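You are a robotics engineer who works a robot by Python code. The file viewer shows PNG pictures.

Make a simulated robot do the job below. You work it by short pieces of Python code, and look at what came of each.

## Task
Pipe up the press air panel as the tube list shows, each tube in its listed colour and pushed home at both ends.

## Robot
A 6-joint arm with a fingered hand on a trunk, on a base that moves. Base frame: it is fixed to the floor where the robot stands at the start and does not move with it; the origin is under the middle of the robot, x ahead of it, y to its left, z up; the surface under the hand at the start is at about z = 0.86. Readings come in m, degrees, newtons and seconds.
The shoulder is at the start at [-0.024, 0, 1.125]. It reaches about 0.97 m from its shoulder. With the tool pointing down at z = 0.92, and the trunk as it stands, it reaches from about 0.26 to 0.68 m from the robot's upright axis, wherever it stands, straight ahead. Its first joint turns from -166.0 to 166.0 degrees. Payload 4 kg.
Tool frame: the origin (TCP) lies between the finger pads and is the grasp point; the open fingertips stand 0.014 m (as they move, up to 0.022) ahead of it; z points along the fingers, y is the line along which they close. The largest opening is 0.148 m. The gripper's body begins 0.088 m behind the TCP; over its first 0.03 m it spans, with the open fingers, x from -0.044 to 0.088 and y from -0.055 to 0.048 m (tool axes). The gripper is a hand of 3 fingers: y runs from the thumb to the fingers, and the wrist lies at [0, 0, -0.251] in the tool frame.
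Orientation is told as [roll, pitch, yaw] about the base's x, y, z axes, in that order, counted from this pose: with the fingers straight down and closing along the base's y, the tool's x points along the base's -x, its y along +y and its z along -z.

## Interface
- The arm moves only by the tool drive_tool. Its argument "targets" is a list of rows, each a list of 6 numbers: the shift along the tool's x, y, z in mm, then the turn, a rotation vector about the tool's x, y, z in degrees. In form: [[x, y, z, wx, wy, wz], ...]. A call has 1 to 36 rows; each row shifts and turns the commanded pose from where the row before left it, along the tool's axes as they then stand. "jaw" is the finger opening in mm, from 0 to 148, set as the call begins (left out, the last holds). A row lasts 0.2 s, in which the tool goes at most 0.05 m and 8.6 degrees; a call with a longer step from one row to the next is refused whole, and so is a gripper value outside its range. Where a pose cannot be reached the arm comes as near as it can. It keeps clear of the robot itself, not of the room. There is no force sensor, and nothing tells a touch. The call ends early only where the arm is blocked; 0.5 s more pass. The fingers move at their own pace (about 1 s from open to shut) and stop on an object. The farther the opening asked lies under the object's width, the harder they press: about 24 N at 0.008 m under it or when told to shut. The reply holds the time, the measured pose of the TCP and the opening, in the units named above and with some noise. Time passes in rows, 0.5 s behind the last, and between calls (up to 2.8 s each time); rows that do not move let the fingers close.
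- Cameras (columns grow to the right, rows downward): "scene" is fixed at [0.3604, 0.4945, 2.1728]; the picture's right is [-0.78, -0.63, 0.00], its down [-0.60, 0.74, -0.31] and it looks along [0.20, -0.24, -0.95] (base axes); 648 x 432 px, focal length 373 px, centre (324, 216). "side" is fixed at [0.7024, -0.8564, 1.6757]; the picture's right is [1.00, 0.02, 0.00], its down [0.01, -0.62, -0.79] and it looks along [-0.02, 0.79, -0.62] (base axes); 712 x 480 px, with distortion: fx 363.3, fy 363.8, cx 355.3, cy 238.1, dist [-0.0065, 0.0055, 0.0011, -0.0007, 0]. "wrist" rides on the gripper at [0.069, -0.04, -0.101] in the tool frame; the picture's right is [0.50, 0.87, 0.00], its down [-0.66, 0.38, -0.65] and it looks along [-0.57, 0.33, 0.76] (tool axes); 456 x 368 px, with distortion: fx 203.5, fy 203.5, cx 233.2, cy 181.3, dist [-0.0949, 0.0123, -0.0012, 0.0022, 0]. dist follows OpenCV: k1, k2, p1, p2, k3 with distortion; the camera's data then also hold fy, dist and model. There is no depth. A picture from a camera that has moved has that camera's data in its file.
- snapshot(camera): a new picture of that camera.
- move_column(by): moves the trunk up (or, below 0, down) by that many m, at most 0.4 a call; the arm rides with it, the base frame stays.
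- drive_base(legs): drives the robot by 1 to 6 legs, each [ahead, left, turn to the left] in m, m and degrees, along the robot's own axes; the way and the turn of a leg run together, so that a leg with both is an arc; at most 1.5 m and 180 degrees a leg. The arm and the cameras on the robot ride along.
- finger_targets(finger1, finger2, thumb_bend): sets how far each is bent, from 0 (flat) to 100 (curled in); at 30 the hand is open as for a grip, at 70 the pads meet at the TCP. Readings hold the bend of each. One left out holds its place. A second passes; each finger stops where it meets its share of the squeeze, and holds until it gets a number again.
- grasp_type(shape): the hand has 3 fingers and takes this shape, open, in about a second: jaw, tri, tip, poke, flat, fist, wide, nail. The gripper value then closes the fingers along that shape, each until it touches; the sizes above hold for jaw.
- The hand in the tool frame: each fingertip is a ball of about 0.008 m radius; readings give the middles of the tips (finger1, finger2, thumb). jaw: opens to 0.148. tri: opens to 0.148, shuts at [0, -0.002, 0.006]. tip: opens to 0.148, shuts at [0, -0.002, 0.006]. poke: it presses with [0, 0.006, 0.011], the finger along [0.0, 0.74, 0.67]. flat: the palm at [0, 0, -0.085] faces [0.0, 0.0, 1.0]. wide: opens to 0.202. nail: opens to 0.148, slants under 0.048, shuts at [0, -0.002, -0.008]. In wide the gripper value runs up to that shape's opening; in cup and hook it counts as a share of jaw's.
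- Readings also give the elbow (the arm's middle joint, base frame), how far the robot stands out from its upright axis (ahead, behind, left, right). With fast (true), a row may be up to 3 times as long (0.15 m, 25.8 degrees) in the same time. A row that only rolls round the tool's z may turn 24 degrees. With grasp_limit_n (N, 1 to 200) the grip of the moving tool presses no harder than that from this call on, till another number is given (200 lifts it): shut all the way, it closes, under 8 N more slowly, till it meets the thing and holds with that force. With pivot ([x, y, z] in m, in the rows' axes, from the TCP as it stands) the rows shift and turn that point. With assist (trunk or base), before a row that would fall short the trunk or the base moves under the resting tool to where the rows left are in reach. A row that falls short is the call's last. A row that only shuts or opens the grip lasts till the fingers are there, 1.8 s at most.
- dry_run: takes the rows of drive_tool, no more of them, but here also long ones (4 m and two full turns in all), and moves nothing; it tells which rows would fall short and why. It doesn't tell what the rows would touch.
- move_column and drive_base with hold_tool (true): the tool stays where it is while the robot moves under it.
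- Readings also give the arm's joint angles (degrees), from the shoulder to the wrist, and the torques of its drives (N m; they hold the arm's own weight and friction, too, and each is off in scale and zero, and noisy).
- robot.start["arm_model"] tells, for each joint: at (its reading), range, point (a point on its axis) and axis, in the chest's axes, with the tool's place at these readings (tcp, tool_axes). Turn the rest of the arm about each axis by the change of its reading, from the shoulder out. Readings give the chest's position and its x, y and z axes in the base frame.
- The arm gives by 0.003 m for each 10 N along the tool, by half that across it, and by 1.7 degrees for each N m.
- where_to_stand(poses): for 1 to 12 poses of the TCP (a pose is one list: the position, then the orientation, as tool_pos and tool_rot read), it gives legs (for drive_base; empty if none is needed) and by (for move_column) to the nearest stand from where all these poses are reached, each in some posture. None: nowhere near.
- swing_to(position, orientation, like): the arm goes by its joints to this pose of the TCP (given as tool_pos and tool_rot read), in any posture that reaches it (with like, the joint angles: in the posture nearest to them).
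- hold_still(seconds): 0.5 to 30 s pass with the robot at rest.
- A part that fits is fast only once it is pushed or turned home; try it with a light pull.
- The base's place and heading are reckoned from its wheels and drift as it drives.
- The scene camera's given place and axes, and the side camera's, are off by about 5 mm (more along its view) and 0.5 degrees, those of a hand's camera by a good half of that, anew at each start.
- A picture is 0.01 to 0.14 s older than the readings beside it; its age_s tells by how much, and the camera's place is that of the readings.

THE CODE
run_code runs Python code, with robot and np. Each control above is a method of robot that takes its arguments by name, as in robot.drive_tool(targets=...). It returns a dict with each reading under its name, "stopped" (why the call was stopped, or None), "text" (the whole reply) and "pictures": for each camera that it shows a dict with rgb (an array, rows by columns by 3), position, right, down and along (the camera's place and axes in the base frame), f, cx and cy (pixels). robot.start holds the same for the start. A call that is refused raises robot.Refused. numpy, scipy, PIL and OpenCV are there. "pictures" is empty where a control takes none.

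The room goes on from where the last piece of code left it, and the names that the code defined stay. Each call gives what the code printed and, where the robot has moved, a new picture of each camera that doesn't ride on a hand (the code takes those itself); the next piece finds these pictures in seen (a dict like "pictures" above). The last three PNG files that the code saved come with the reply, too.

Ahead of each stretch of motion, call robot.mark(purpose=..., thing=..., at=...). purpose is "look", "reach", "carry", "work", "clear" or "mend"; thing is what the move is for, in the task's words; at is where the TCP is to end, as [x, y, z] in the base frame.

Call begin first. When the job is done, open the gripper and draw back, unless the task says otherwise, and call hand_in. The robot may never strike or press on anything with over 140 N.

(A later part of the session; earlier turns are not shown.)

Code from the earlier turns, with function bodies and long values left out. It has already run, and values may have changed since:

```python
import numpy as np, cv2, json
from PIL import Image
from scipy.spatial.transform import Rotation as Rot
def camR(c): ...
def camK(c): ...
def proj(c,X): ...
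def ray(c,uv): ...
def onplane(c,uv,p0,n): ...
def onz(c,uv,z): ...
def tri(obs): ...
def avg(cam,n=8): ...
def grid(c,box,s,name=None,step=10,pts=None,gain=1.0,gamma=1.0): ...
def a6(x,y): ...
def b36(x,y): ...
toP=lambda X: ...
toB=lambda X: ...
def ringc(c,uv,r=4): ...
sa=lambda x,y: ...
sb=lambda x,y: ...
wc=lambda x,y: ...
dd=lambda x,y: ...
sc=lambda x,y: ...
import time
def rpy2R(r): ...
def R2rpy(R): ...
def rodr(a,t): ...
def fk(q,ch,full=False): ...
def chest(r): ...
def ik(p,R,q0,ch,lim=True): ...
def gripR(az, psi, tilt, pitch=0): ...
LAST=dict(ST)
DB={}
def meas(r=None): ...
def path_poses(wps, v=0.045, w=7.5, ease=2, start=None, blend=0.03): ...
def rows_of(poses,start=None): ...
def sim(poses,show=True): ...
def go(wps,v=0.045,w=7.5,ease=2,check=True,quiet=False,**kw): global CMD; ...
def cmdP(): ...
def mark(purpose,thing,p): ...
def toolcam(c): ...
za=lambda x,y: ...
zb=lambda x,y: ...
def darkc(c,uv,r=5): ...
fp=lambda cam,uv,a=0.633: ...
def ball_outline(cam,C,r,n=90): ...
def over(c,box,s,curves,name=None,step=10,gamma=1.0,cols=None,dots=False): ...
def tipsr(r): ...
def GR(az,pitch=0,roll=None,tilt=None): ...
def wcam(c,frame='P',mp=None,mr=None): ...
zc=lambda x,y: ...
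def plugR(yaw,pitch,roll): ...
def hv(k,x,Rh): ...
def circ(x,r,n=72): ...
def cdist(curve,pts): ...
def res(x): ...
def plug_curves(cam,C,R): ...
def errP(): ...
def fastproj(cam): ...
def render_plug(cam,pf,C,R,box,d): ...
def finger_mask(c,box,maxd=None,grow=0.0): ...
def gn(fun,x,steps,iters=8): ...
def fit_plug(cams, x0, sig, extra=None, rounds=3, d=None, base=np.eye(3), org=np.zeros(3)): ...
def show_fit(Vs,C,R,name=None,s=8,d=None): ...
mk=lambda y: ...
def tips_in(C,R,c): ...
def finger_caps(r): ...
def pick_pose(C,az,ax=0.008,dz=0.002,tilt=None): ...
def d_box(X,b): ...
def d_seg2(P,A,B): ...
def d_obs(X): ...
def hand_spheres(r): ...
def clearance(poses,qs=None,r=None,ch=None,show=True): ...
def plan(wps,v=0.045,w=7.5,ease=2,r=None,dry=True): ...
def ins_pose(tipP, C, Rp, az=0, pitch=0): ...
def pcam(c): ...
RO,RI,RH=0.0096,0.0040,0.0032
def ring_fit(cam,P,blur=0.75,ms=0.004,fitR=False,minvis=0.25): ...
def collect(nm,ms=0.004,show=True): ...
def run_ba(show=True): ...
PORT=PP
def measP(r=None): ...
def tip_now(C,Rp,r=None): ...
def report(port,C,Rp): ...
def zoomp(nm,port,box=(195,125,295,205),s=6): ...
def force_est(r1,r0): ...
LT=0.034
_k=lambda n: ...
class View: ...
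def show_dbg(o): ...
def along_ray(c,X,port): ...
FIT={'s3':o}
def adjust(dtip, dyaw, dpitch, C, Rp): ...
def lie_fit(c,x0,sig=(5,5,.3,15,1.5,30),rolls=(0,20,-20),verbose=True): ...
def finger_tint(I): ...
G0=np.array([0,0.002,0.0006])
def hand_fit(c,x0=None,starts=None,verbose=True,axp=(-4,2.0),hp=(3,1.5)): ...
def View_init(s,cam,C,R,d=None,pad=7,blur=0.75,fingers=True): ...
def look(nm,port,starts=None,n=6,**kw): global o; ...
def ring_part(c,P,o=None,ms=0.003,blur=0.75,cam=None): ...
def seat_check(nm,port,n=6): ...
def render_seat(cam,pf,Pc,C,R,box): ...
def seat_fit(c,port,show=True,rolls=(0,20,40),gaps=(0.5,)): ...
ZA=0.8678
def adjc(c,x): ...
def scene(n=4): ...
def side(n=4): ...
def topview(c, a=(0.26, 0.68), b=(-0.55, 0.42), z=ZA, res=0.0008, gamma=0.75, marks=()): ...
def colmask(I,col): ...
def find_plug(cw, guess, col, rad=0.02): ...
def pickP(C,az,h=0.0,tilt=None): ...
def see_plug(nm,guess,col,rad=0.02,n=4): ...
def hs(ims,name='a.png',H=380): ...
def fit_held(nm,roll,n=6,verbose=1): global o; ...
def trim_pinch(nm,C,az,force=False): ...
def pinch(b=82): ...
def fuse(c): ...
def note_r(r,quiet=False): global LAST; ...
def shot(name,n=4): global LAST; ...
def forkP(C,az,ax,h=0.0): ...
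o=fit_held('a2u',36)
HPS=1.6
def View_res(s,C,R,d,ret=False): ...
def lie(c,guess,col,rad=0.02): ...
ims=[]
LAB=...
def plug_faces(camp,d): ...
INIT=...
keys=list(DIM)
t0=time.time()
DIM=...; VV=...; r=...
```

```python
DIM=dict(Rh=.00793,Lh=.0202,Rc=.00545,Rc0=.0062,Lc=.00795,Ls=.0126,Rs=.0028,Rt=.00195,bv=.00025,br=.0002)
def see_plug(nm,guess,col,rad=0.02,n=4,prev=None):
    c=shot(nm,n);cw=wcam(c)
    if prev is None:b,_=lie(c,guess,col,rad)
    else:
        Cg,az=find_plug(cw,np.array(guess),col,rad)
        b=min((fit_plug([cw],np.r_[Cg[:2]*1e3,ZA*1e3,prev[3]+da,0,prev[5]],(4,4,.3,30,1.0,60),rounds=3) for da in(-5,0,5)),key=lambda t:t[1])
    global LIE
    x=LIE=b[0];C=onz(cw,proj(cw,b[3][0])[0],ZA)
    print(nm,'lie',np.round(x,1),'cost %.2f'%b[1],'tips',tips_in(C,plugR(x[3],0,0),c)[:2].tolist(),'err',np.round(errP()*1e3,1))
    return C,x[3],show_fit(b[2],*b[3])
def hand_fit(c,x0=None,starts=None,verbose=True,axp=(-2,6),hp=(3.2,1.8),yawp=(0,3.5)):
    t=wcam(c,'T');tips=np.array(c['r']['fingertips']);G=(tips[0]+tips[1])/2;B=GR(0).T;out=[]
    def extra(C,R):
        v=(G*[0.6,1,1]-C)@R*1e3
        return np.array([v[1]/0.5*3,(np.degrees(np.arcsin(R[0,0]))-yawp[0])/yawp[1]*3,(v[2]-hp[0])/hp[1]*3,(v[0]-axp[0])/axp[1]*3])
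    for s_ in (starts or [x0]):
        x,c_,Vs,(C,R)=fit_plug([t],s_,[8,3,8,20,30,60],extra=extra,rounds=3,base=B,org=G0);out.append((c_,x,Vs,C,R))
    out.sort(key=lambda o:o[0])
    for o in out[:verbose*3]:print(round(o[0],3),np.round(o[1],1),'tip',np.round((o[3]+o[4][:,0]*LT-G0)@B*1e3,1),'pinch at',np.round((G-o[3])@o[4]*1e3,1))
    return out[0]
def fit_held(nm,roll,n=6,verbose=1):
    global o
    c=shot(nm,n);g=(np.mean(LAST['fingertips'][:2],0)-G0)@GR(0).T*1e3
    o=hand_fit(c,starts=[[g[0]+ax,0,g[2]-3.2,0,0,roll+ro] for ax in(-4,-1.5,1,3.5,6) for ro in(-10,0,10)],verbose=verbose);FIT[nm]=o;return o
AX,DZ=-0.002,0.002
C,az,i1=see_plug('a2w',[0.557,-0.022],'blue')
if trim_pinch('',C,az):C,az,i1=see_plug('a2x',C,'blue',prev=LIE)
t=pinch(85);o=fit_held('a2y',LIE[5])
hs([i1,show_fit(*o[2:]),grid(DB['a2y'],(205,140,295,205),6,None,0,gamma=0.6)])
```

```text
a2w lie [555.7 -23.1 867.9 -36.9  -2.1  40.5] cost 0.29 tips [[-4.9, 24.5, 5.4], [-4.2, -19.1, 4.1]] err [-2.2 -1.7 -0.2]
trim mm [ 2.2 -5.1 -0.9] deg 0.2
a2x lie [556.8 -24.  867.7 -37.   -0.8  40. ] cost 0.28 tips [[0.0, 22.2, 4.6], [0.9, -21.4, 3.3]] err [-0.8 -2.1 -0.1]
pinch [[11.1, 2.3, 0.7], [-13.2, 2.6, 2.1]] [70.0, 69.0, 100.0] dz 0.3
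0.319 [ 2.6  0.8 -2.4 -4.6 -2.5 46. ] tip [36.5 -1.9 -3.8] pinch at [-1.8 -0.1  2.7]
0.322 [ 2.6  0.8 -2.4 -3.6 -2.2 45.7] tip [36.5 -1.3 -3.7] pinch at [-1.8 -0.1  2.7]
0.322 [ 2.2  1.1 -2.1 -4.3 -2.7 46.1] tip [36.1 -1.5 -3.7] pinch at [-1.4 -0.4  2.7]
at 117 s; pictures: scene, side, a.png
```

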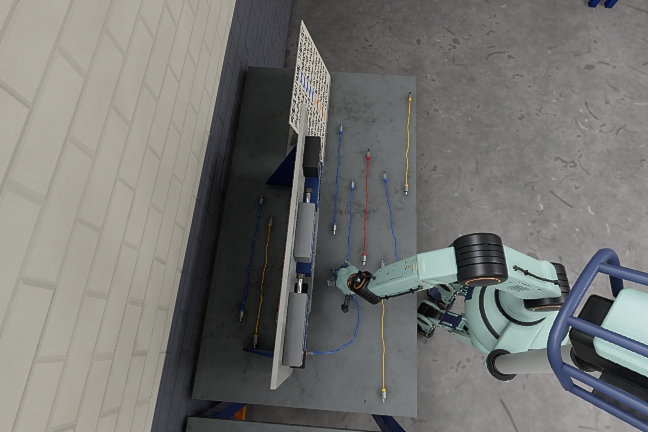

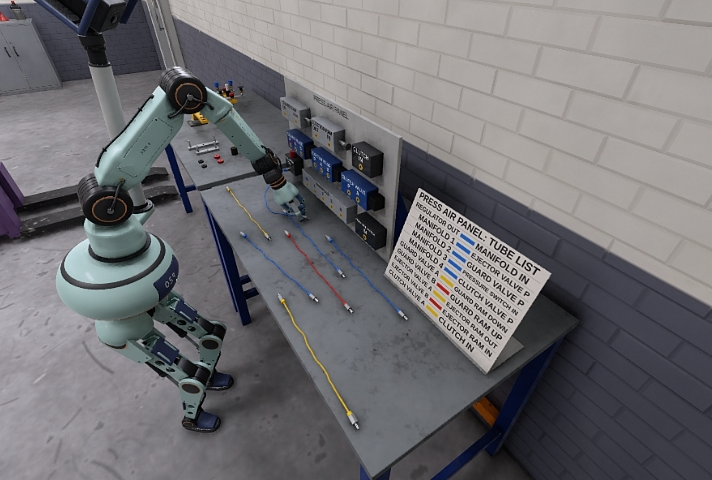

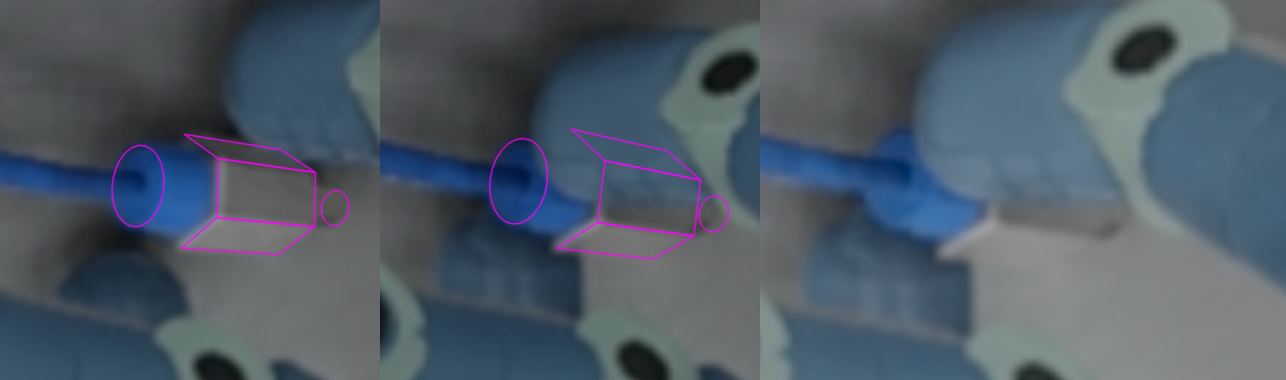

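```python
def look(nm,port,starts=None,n=6,**kw):
    global o
    c=shot(nm,n);x=o[1]
    o=hand_fit(c,starts=starts or [x+[dx,0,0,0,0,0] for dx in(2,0,-2,-4.5,-7)],verbose=kw.pop('verbose',0),**kw);FIT[nm]=o
    f_=ring_part(c,PORT[port],o);t,yw,pt=tip_now(o[3],o[4]);G=np.mean(LAST['fingertips'][:2],0)
    if f_['area']<8 or f_['con']<6:f_['P']=PORT[port]
    print(nm,'fit %.2f'%o[0],np.round(o[1],1),'pinch',np.round((G-o[3])@o[4]*1e3,1),'| ring',np.round(f_['x'],1),'area %d con %d'%(f_['area'],f_['con']),'| tip-port',np.round((t-PORT[port])*1e3,1),'tip-ring',np.round((t-f_['P'])*1e3,1),'yaw %.1f pitch %.1f'%(yw,pt),'tips',np.round(np.array(LAST['fingertips'][:2])*1e3,1).tolist(),'err',np.round(errP()*1e3,1))
    cw=wcam(c);tl=wcam(c,'T');F=plug_faces(o[4].T@(tl['position']-o[3]),DIM);pf=fastproj(tl)
    cv=[pf(np.vstack([Pn,Pn[:1]])@o[4].T+o[3]) for n_,Pn in F if (n_[0]=='h' and n_!='hr') or n_=='cr']+[pf(circ(LT-0.001,0.003,20)@o[4].T+o[3])]
    bx=(208,148,296,198)
    im=over(cw,bx,6.6,cv+[proj(cw,f_['P']+circ(0,RO,40)),proj(cw,f_['P']+circ(0,RH,20))],None,0,gamma=0.6,cols=[(255,0,255)]*len(cv)+[(0,255,0)]*2)
    return t-(0.5*f_['P']+0.5*PORT[port]),yw,pt,np.hstack([im,grid(cw,bx,6.6,None,0,gamma=0.6)])
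wide=lambda:[o[1]+[dx,0,0,dy,dy+dp,dr] for dx in(-1,1) for dy,dp in((0,0),(-4,0),(4,0),(0,4),(0,-4)) for dr in(-6,6)]
pi_,Ri=ins_pose(PORT['M_IN']-[0.007,0,0],o[3],o[4]);p,R=cmdP()
e0=np.array([-0.0012,-0.001,0.0003])
wps=[(p+[-0.008,0.004,0.022],R),(pi_-e0-[0.026,0.012,0.002],Rot.from_euler('z',-6,degrees=True).as_matrix()@Ri),(pi_-e0,Ri)];v=[0.016,0.03,0.012]
mark('carry','blue tube, second plug to MANIFOLD IN',pi_)
if plan(wps,v):
    go(wps,v);e,yw,pt,i2=look('a2z','M_IN',starts=wide(),verbose=2);REF=LAST
    hs([i2],H=330)
```

```text
n 11 maxerr 0.0 qmin [-42.  28.   0. 105. -64.  12.  25.] qmax [-39.  36.   0. 111. -26.  23.  99.] dq [ 1.  2.  0.  2.  9.  2. 13.]
clear mm: {'finger-table': (5, 0), 'finger-man': (28, 10)}
t 119.3 stop None P [0.5859 0.0778 0.945 ] err [-2.  -1.1  1.2] q [-41.8, 29.4, 0.0, 105.5, -27.0, 13.3, 26.2]
0.253 [ 2.9  1.  -2.4 -6.9 -5.5 47.3] tip [36.5 -3.1 -5.6] pinch at [-2.1 -0.3  2.8]
0.254 [ 3.2  0.7 -2.7 -6.9 -5.5 45.1] tip [36.8 -3.4 -5.9] pinch at [-2.4 -0.1  2.8]
0.255 [ 2.9  0.9 -2.6 -6.7 -4.7 48.9] tip [36.5 -3.1 -5.4] pinch at [-2.  -0.   2.9]
0.257 [ 2.8  1.  -2.4 -7.1 -5.2 46.7] tip [36.4 -3.2 -5.5] pinch at [-2.  -0.3  2.8]
0.258 [ 2.7  1.1 -2.3 -7.4 -5.5 48.1] tip [36.3 -3.3 -5.6] pinch at [-1.9 -0.4  2.8]
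0.258 [ 2.5  1.1 -2.4 -6.4 -4.5 50.5] tip [36.2 -2.7 -5.1] pinch at [-1.7 -0.2  2.9]
a2z fit 0.25 [ 2.9  1.  -2.4 -6.9 -5.5 47.3] pinch [-2.1 -0.3  2.8] | ring [-0.2  0.4] area 61 con 36 | tip-port [-5.8 -1.7 -1.4] tip-ring [-5.8 -1.5 -1.8] yaw -2.6 pitch -3.1 tips [[11.1, 2.3, 0.7], [-13.2, 2.6, 2.1]] err [-1.5 -1.3  0.8]
at 119 s; pictures: scene, side, a.png
```

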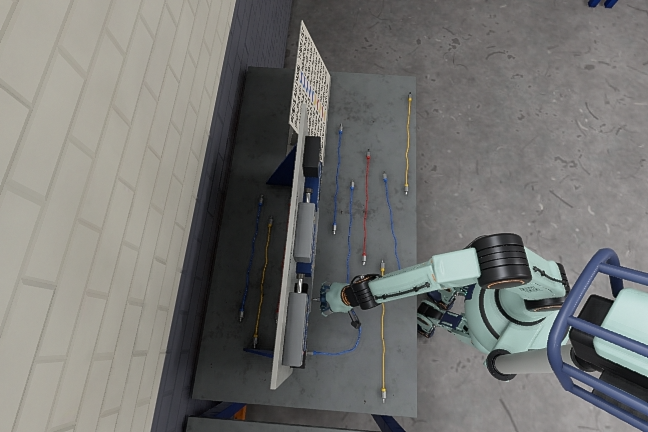

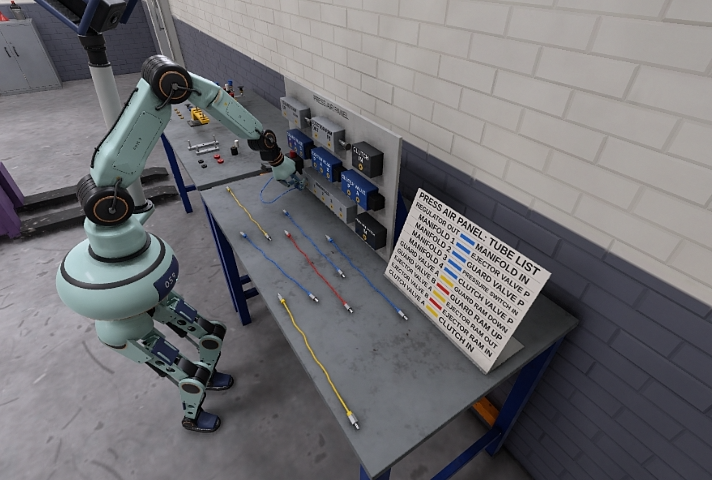

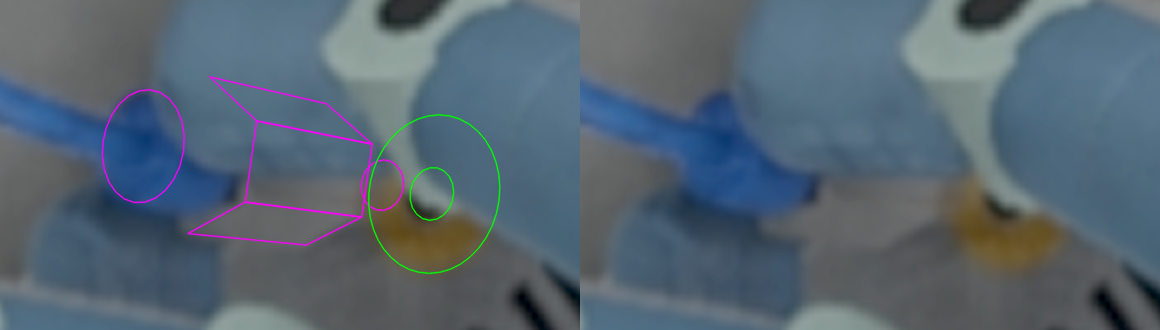

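```python
mark('work','blue tube: push plug into MANIFOLD IN',cmdP()[0]+[0.022,0,0])
p1,R1=adjust([0.003,0.0012,0.0013],1.5,2,o[3],o[4])
go([(p1,R1),(p1+[0.0105,0,0],R1)],v=0.004,w=2,ease=1);print('F',force_est(LAST,REF))
e,yw,pt,i1=look('a3a','M_IN');hs([i1],H=330)
```

```text
t 120.7 stop None P [0.5967 0.0783 0.9443] err [-4.6 -0.8  0.6] q [-41.3, 30.1, 0.0, 105.0, -27.7, 10.8, 25.2]
F [ 9.9664 -0.1611 -1.6703]
a3a fit 0.30 [-1.2  1.8 -3.3 -9.4 -5.  41.1] pinch [-1.9  0.4  2.4] | ring [ 0.1 -0.4] area 76 con 23 | tip-port [-0.  -1.5 -1. ] tip-ring [-0.  -1.6 -0.6] yaw -3.5 pitch -0.5 tips [[13.2, -1.6, 0.3], [-11.5, -1.0, 0.1]] err [-5.  -1.3  0.7]
at 121 s; pictures: scene, side, a.png
```

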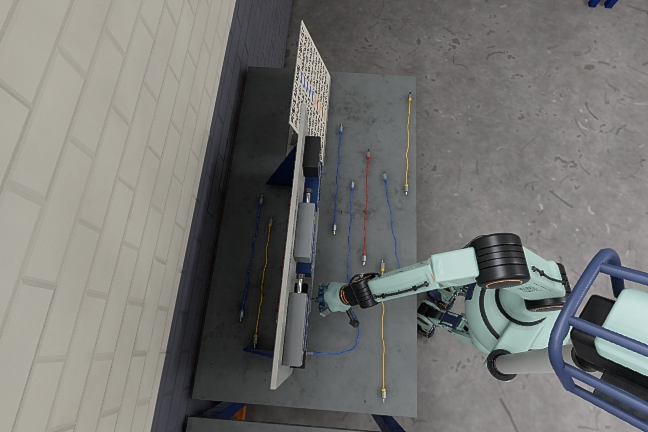

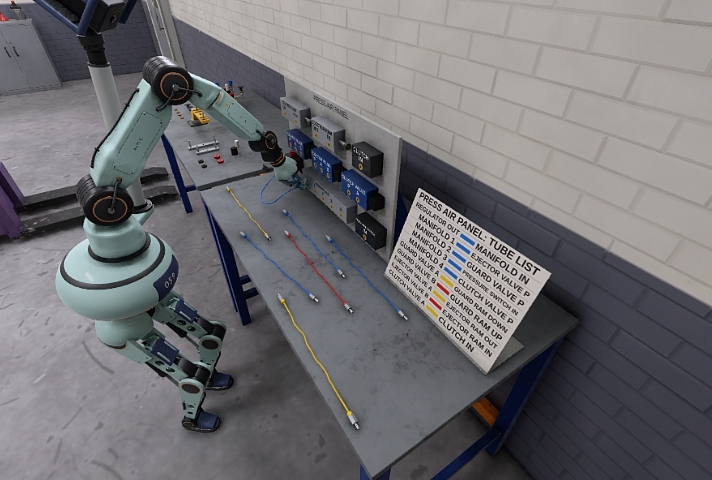

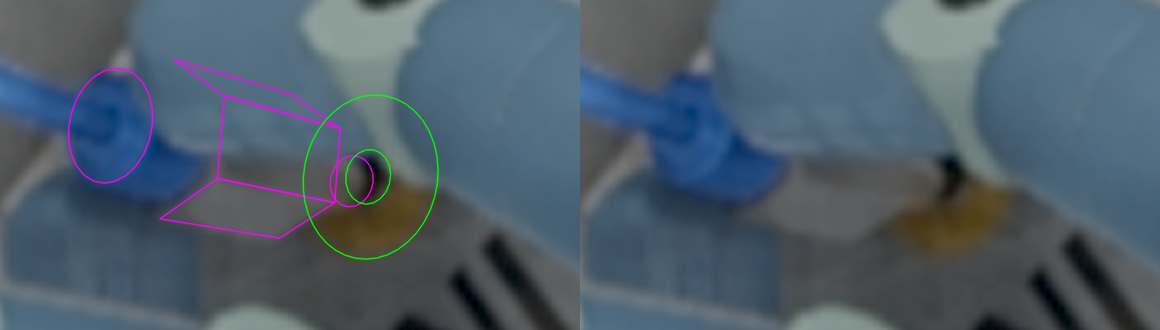

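```python
mark('mend','blue tube: re-aim plug at MANIFOLD IN',cmdP()[0])
p1,R1=adjust([-0.008,0.0016,0.0006],1.0,0,o[3],o[4])
go([(p1,R1)],v=0.005,w=2,ease=1)
e,yw,pt,i1=look('a3b','M_IN',starts=[o[1]+[dx,0,0,dy,dy,0] for dx in(2,4) for dy in(0,3)]);REF=LAST;hs([i1],H=330)
```

```text
t 121.6 stop None P [0.5929 0.0793 0.9429] err [-0.4 -0.7 -1.4] q [-41.3, 29.6, 0.0, 106.1, -27.7, 10.0, 24.4]
a3b fit 0.32 [ 1.5  1.9 -2.7 -9.8 -4.8 39.4] pinch [-1.4 -0.1  3.5] | ring [ 0.4 -0.2] area 91 con 28 | tip-port [-0.9  0.5 -1. ] tip-ring [-0.9  0.1 -0.8] yaw -3.0 pitch -0.2 tips [[11.5, 1.3, 0.5], [-11.9, 2.7, 0.6]] err [-0.5 -1.  -0.8]
at 122 s; pictures: scene, side, a.png
```

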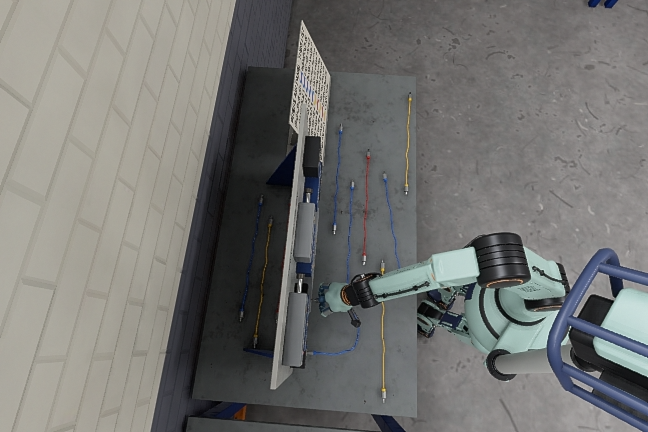

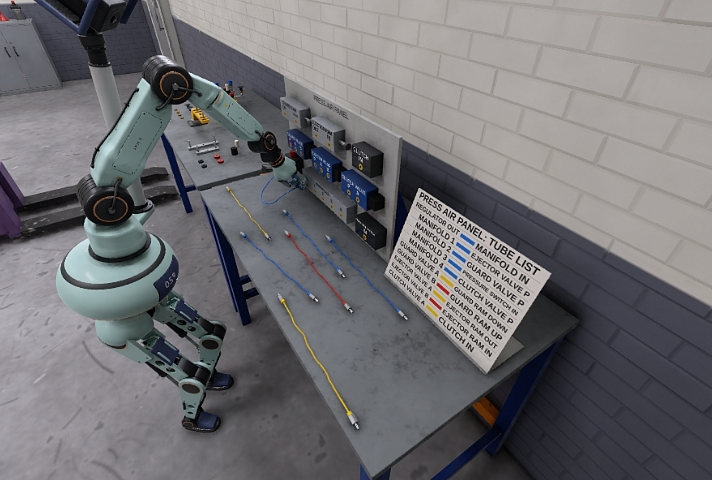

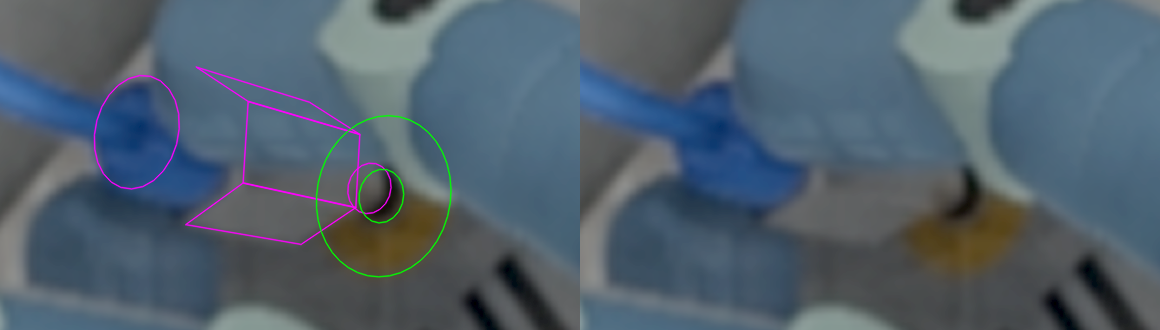

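```python
mark('work','blue tube: push plug into MANIFOLD IN',cmdP()[0]+[0.022,0,0])
p,R=cmdP()
go([(p+[0.0008,0,0.0008],R),(p+[0.010,0,0.0004],R)],v=0.004,ease=1);print('F',force_est(LAST,REF))
e,yw,pt,i1=look('a3c','M_IN');hs([i1],H=330)
```

```text
t 122.6 stop None P [0.6001 0.0808 0.9437] err [-3.2  0.7 -1. ] q [-41.3, 30.5, 0.0, 104.3, -24.7, 11.0, 21.3]
F [3.7623 0.3546 0.2357]
a3c fit 0.31 [ 1.3  1.9 -2.8 -8.7 -2.7 41.4] pinch [-1.1  0.2  3.6] | ring [ 1.1 -0.3] area 73 con 14 | tip-port [6.1 2.1 0.4] tip-ring [6.1 1.  0.7] yaw -2.0 pitch 1.7 tips [[11.5, 1.3, 0.5], [-11.9, 2.7, 0.6]] err [-3.3 -0.  -0.8]
at 123 s; pictures: scene, side, a.png
```

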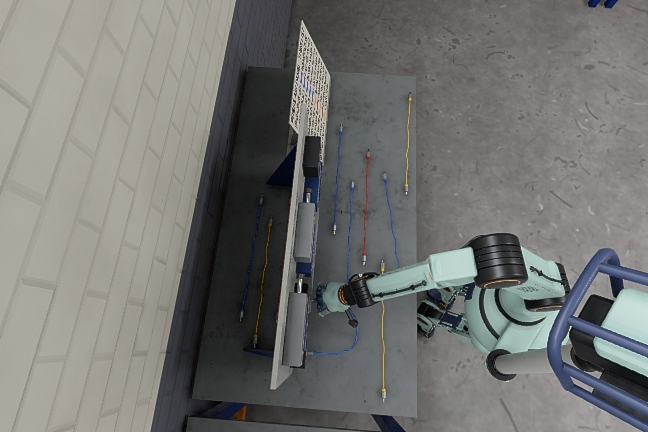

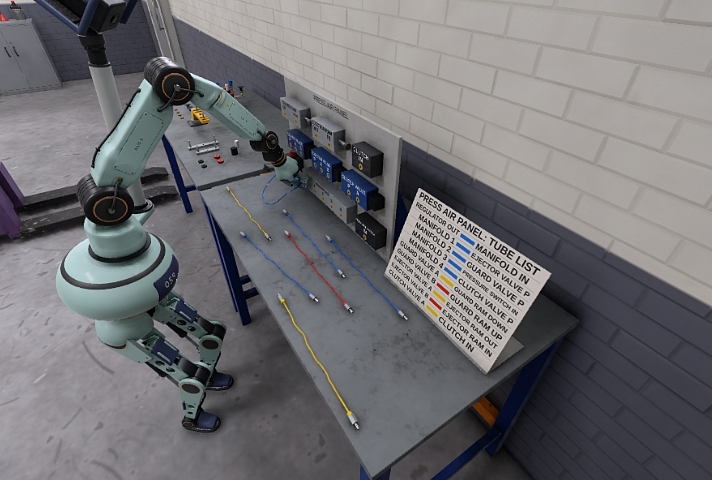

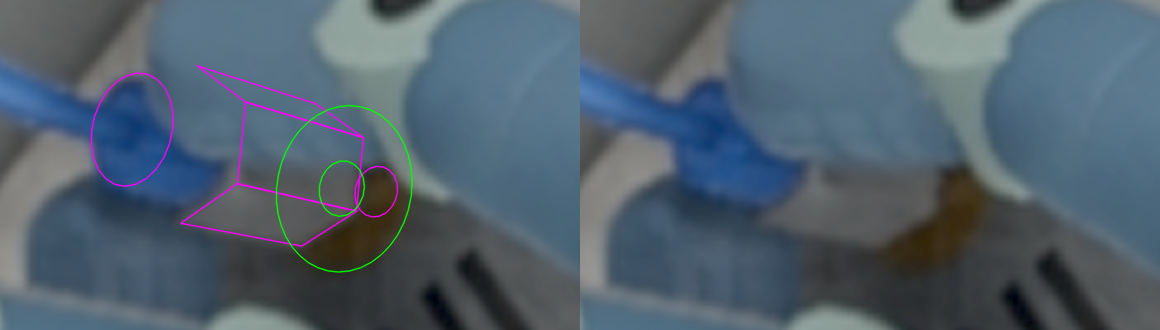

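```python
p,R=cmdP()
go([(p+[0.009,-0.0004,-0.0002],R)],v=0.004,ease=1);print('F',force_est(LAST,REF))
e,yw,pt,i1=look('a3d','M_IN');hs([i1],H=330)
```

```text
t 123.8 stop None P [0.6072 0.0786 0.9466] err [-5.1 -1.1  2.1] q [-41.1, 31.2, 0.0, 102.6, -22.2, 12.0, 18.7]
F [ 9.9854 -0.0628  0.144 ]
a3d fit 0.29 [-1.3  1.6 -3.9 -8.2 -3.6 42.6] pinch [-2.5  0.2  2.7] | ring [1.2 0.6] area 60 con 10 | tip-port [10.4  0.6 -0.1] tip-ring [10.4 -0.6 -0.7] yaw -1.5 pitch 0.7 tips [[12.8, -2.8, 0.2], [-12.3, -1.6, 0.6]] err [-5.5 -0.7  0.8]
at 124 s; pictures: scene, side, a.png
```

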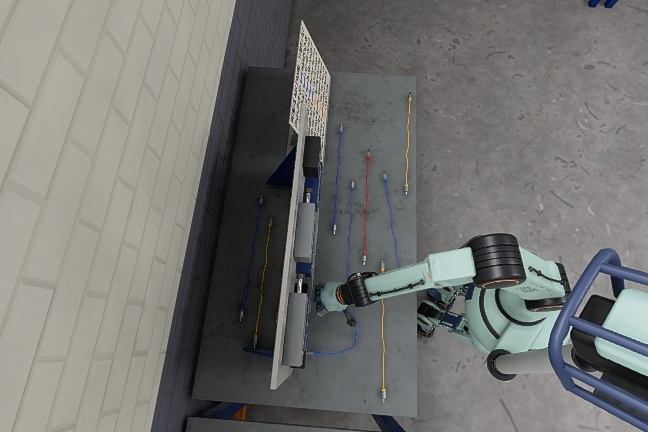

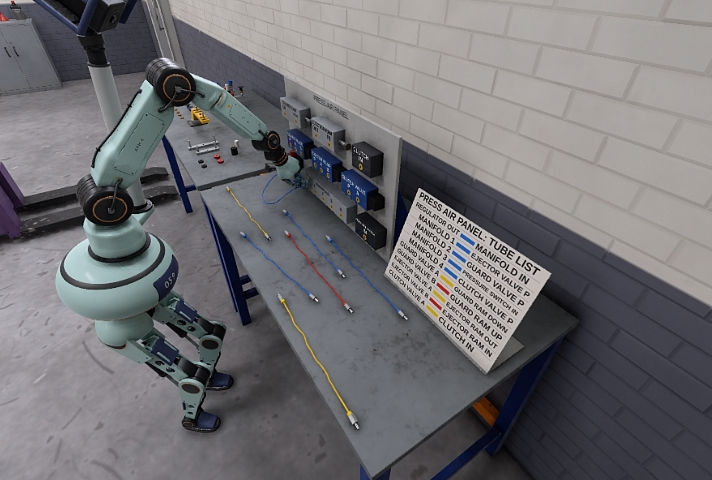

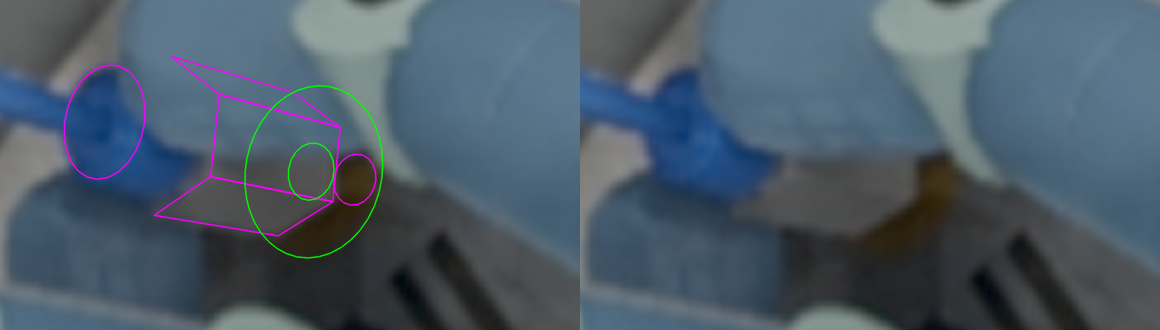

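```python
p,R=cmdP()
go([(p+[0.008,0,-0.0003],R)],v=0.004,ease=1);print('F',force_est(LAST,REF))
e,yw,pt,i1=look('a3e','M_IN');hs([i1],H=330)
```

```text
t 124.8 stop None P [0.6125 0.0782 0.9451] err [-7.8 -1.5  0.9] q [-41.0, 32.0, 0.0, 101.0, -20.5, 12.7, 16.8]
F [12.1554  0.0527 -0.3361]
a3e fit 0.28 [-4.1  1.8 -3.5 -8.5 -4.  33.2] pinch [-1.8  0.6  2.9] | ring [1.5 0.2] area 39 con 13 | tip-port [14.   0.2 -0.6] tip-ring [14.  -1.3 -0.8] yaw -1.7 pitch 0.4 tips [[13.8, -4.6, -1.5], [-11.8, -2.4, -1.1]] err [-7.2 -1.   0.6]
at 125 s; pictures: scene, side, a.png
```

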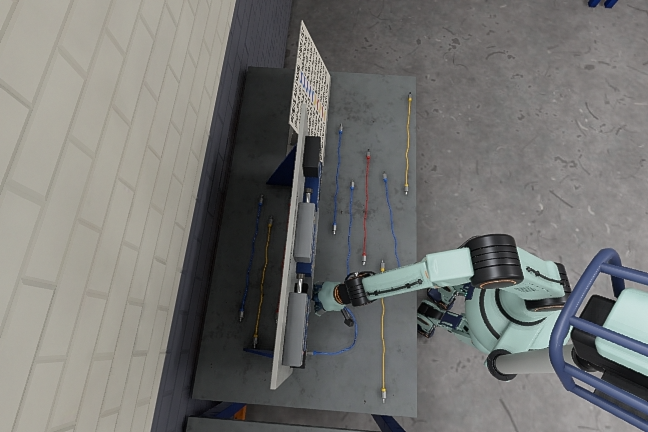

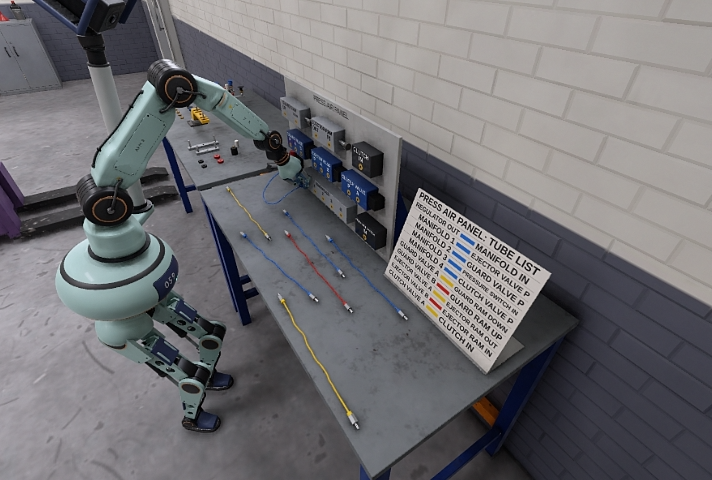

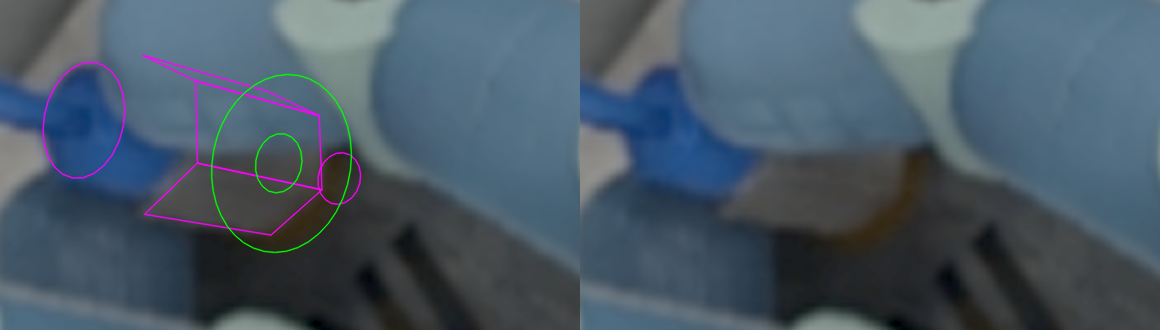

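```python
p,R=cmdP()
go([(p+[0.0065,0,-0.0003],R)],v=0.004,ease=1);print('F',force_est(LAST,REF))
e,yw,pt,i1=look('a3f','M_IN');hs([i1],H=330)
p,R=cmdP()
go([(p+[-0.019,0,0.0006],R)],v=0.01,ease=1);print('F',force_est(LAST,REF))
e,yw,pt,i2=look('a3g','M_IN',starts=[o[1]+[dx,0,dz,0,0,0] for dx in(6,8,10,12) for dz in(0,2)])
Image.fromarray(np.vstack([i1,i2])).save('a.png')
```

```text
t 125.7 stop None P [0.6172 0.0785 0.9449] err [-9.6 -1.2  1. ] q [-40.9, 32.6, 0.0, 99.9, -19.3, 13.4, 15.5]
F [17.6937  0.3681 -2.9574]
a3f fit 0.30 [-7.6  2.4 -3.2 -7.2 -3.3 42.9] pinch [-1.   0.3  2.8] | ring [0.9 1.1] area 38 con 13 | tip-port [14.8  0.4  0.4] tip-ring [14.8 -0.5 -0.7] yaw -0.3 pitch 0.9 tips [[12.5, -8.5, -2.5], [-10.8, -4.0, -2.1]] err [-9.2 -1.8  1.5]
t 126.6 stop None P [0.6072 0.0774 0.9454] err [-0.6 -2.3  0.9] q [-41.0, 31.0, 0.0, 103.0, -22.9, 11.5, 19.3]
F [-0.4921 -0.2465  1.2148]
a3g fit 0.29 [ 1.1  2.  -3.  -7.8 -4.7 38.6] pinch [-0.4  0.1  3.3] | ring [0.1 0.7] area 40 con 9 | tip-port [12.6  0.3  0.6] tip-ring [12.6  0.3 -0.1] yaw -1.0 pitch -0.1 tips [[12.3, 0.6, 0.8], [-12.2, 4.3, 1.6]] err [-1.1 -2.   0.8]
at 127 s; pictures: scene, side, a.png
```

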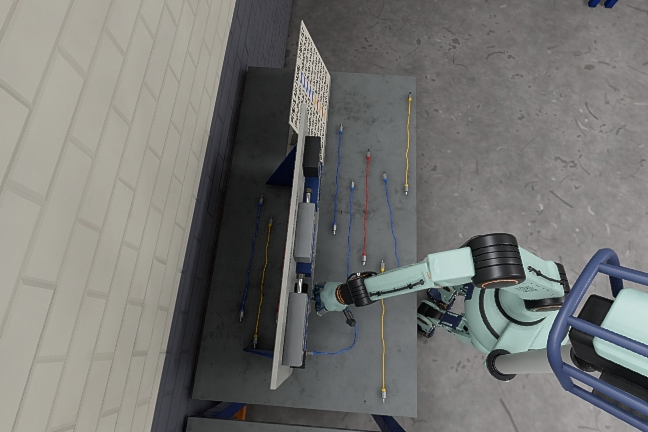

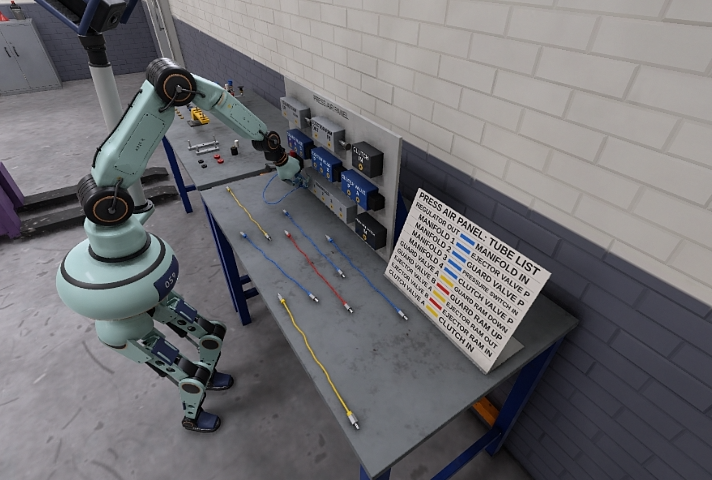

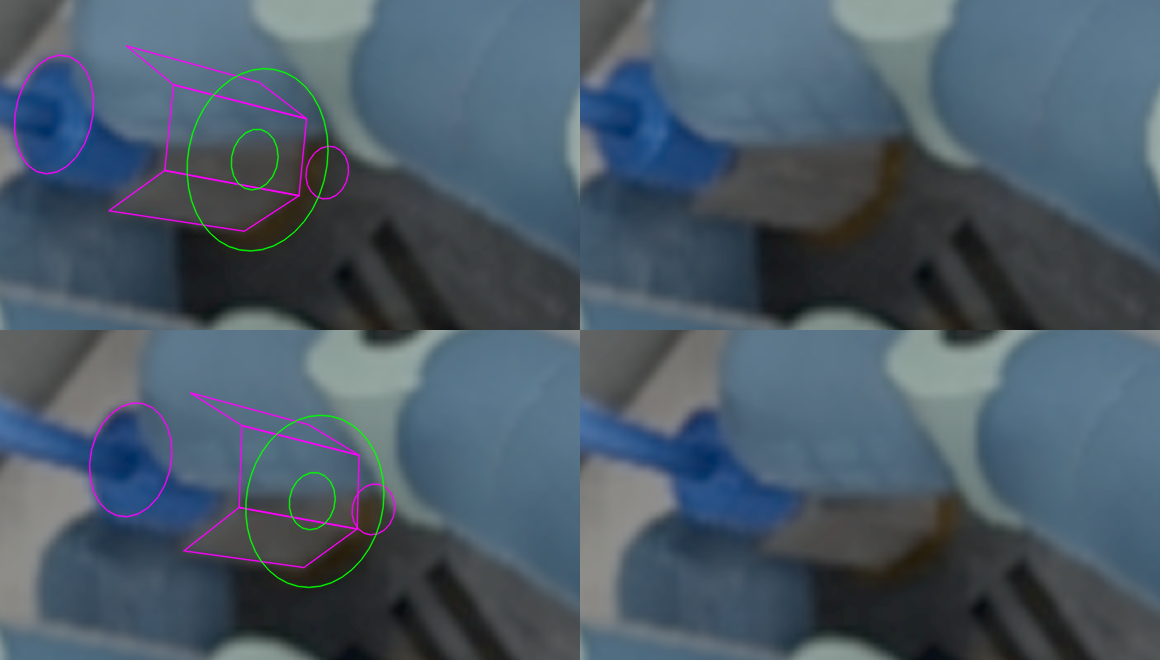

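```python
p,R=cmdP()
go([(p+[-0.006,0,0],R)],v=0.006,ease=1);print('F',force_est(LAST,REF))
e,yw,pt,i1=look('a3h','M_IN',starts=[o[1]+[dx,0,0,0,0,0] for dx in(0,2,4)])
mark('clear','blue tube at MANIFOLD IN',cmdP()[0])
note_r(robot.finger_targets(finger1=61,finger2=61),True)
c=shot('a3i',6);x,i2=seat_fit(c,'M_IN');x,i3=seat_fit(DB['v8'],'REG')
hs([i1],H=330);hs([i2,grid(c,(215,140,290,200),6,None,0,gamma=0.6),i3],'b.png',330)
```

```text
t 127.3 stop None P [0.6032 0.0786 0.9439] err [ 1.4 -1.1 -0.6] q [-41.1, 30.6, 0.0, 104.1, -24.8, 10.8, 21.4]
F [-5.7911  1.5373  1.3941]
a3h fit 0.28 [ 5.1  1.3 -2.8 -8.1 -3.7 42.3] pinch [-1.4 -0.1  3.6] | ring [0.  0.6] area 37 con 8 | tip-port [12.8  0.4  0.9] tip-ring [12.8  0.4  0.3] yaw -1.4 pitch 1.0 tips [[11.3, 3.4, 1.4], [-13.3, 7.0, 2.9]] err [ 1.  -1.5 -0.1]
M_IN seat: cost 0.25 gap 0.3 mm ring [0.1 0.8] roll,yaw,pitch [41.  -0.6  1.1]
REG seat: cost 0.30 gap 0.8 mm ring [0.3 0.6] roll,yaw,pitch [0.7 1.3 1. ]
at 128 s; pictures: scene, side, a.png, b.png
```

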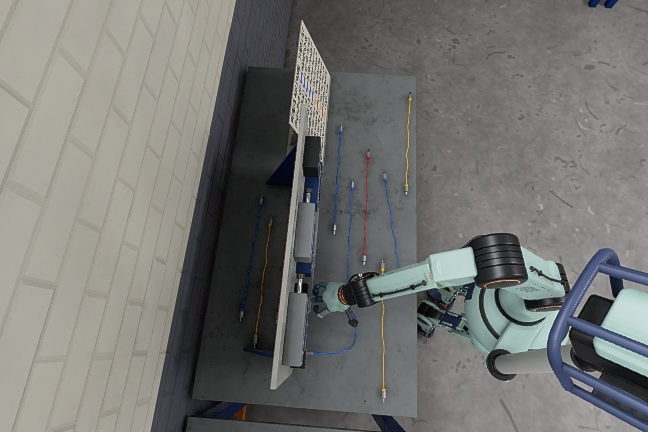

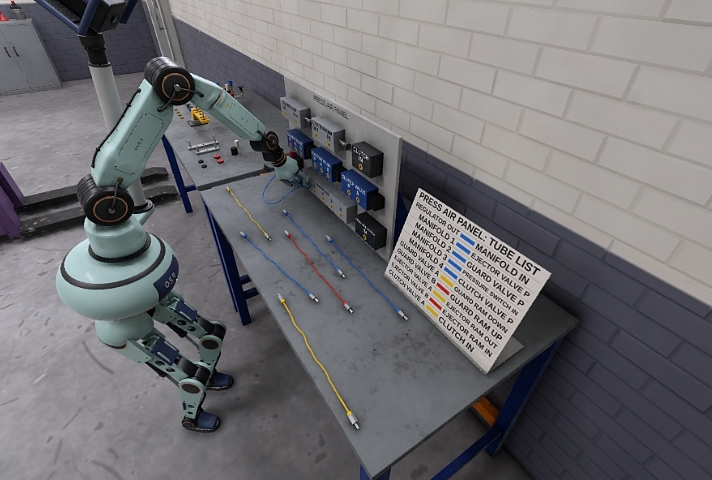

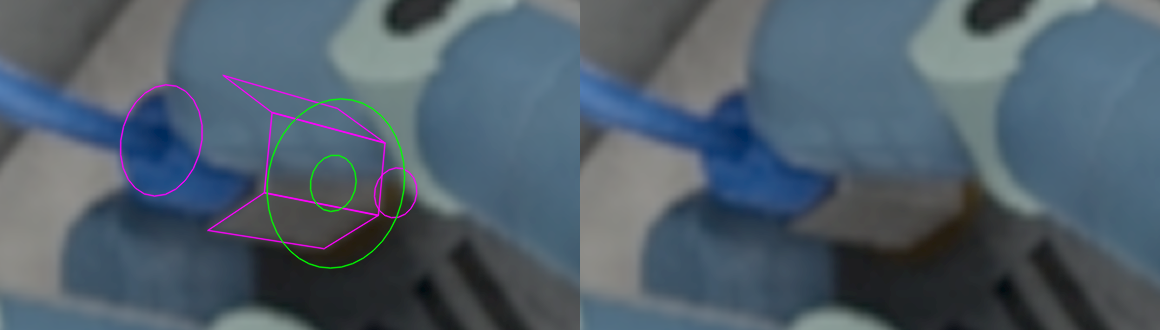

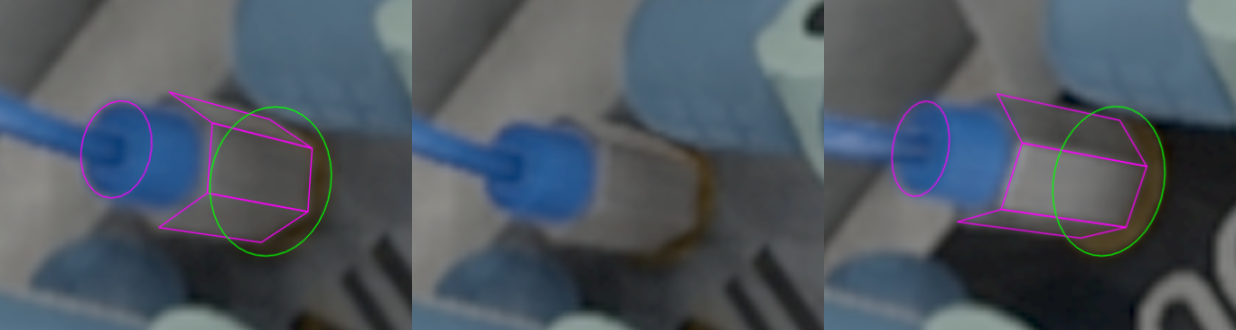

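```python
import inspect
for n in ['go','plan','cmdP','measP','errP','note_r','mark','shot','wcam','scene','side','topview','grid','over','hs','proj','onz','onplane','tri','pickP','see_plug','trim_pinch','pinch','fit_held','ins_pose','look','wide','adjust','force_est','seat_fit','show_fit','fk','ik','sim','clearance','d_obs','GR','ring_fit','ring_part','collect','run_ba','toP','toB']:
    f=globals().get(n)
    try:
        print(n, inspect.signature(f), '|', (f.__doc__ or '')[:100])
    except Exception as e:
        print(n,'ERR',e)
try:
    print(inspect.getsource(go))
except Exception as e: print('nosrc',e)
print(cmdP()); print(measP())
print(LAST['text'])
```

```text
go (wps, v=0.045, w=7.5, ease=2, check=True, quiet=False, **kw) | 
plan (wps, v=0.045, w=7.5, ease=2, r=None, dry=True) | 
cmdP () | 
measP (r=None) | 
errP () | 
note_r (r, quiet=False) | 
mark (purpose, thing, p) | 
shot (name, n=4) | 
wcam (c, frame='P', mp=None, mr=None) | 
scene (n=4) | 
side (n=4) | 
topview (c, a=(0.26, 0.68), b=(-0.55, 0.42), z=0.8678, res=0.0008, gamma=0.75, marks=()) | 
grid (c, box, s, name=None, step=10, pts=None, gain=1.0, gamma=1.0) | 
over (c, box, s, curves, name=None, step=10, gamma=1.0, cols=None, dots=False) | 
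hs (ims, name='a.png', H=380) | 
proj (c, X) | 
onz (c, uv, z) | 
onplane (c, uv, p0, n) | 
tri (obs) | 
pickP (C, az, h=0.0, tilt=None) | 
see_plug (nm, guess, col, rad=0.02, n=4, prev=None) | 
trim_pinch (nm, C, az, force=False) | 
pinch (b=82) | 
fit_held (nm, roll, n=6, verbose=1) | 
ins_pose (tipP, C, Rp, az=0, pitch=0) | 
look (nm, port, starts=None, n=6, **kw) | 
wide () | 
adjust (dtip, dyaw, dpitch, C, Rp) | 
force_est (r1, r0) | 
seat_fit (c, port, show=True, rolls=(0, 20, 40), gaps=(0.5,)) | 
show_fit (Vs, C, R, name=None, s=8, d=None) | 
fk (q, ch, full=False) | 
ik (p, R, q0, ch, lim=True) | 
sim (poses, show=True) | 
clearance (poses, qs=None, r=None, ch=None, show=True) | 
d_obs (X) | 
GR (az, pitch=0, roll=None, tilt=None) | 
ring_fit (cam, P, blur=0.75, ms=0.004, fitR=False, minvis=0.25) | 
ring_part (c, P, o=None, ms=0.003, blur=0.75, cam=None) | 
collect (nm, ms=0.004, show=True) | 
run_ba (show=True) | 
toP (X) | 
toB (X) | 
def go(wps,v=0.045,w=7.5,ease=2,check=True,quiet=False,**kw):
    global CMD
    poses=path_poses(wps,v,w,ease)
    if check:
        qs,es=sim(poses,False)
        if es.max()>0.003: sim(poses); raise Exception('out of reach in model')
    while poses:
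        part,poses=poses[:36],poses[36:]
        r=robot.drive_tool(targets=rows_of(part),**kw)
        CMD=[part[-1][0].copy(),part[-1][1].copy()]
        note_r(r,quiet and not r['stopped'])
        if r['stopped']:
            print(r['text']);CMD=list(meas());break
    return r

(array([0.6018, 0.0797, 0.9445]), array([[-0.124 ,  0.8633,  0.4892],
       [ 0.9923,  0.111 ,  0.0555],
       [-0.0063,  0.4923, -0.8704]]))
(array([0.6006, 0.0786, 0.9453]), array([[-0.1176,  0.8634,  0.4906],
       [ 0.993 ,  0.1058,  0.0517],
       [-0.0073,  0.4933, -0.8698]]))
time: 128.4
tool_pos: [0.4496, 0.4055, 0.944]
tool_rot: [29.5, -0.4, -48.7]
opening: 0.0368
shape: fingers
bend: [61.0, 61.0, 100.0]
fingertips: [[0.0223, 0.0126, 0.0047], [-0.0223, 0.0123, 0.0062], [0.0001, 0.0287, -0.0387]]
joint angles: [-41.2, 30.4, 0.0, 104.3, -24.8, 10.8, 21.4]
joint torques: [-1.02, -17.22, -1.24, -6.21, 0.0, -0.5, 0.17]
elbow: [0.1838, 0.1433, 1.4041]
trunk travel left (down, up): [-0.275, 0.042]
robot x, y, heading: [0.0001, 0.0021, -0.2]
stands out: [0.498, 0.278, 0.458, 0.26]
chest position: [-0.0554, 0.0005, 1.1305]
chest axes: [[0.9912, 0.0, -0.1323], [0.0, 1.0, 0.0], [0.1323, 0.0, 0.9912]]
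at 128 s; pictures: none, as the robot has not moved
```

```python
sc=scene();sd_=side()
Image.fromarray(np.hstack([cv2.resize(sc['rgb'],(972,648),interpolation=cv2.INTER_CUBIC),cv2.resize(sd_['rgb'],(961,648),interpolation=cv2.INTER_CUBIC)]).astype(np.uint8)).save('a.png')
Image.fromarray(np.vstack([topview(sc,a=(0.26,0.68),b=(-0.85,0.42),res=0.001),topview(sd_,a=(0.26,0.68),b=(-0.85,0.42),res=0.001)])).save('b.png')
```

```text
at 128 s; pictures: a.png, b.png
```

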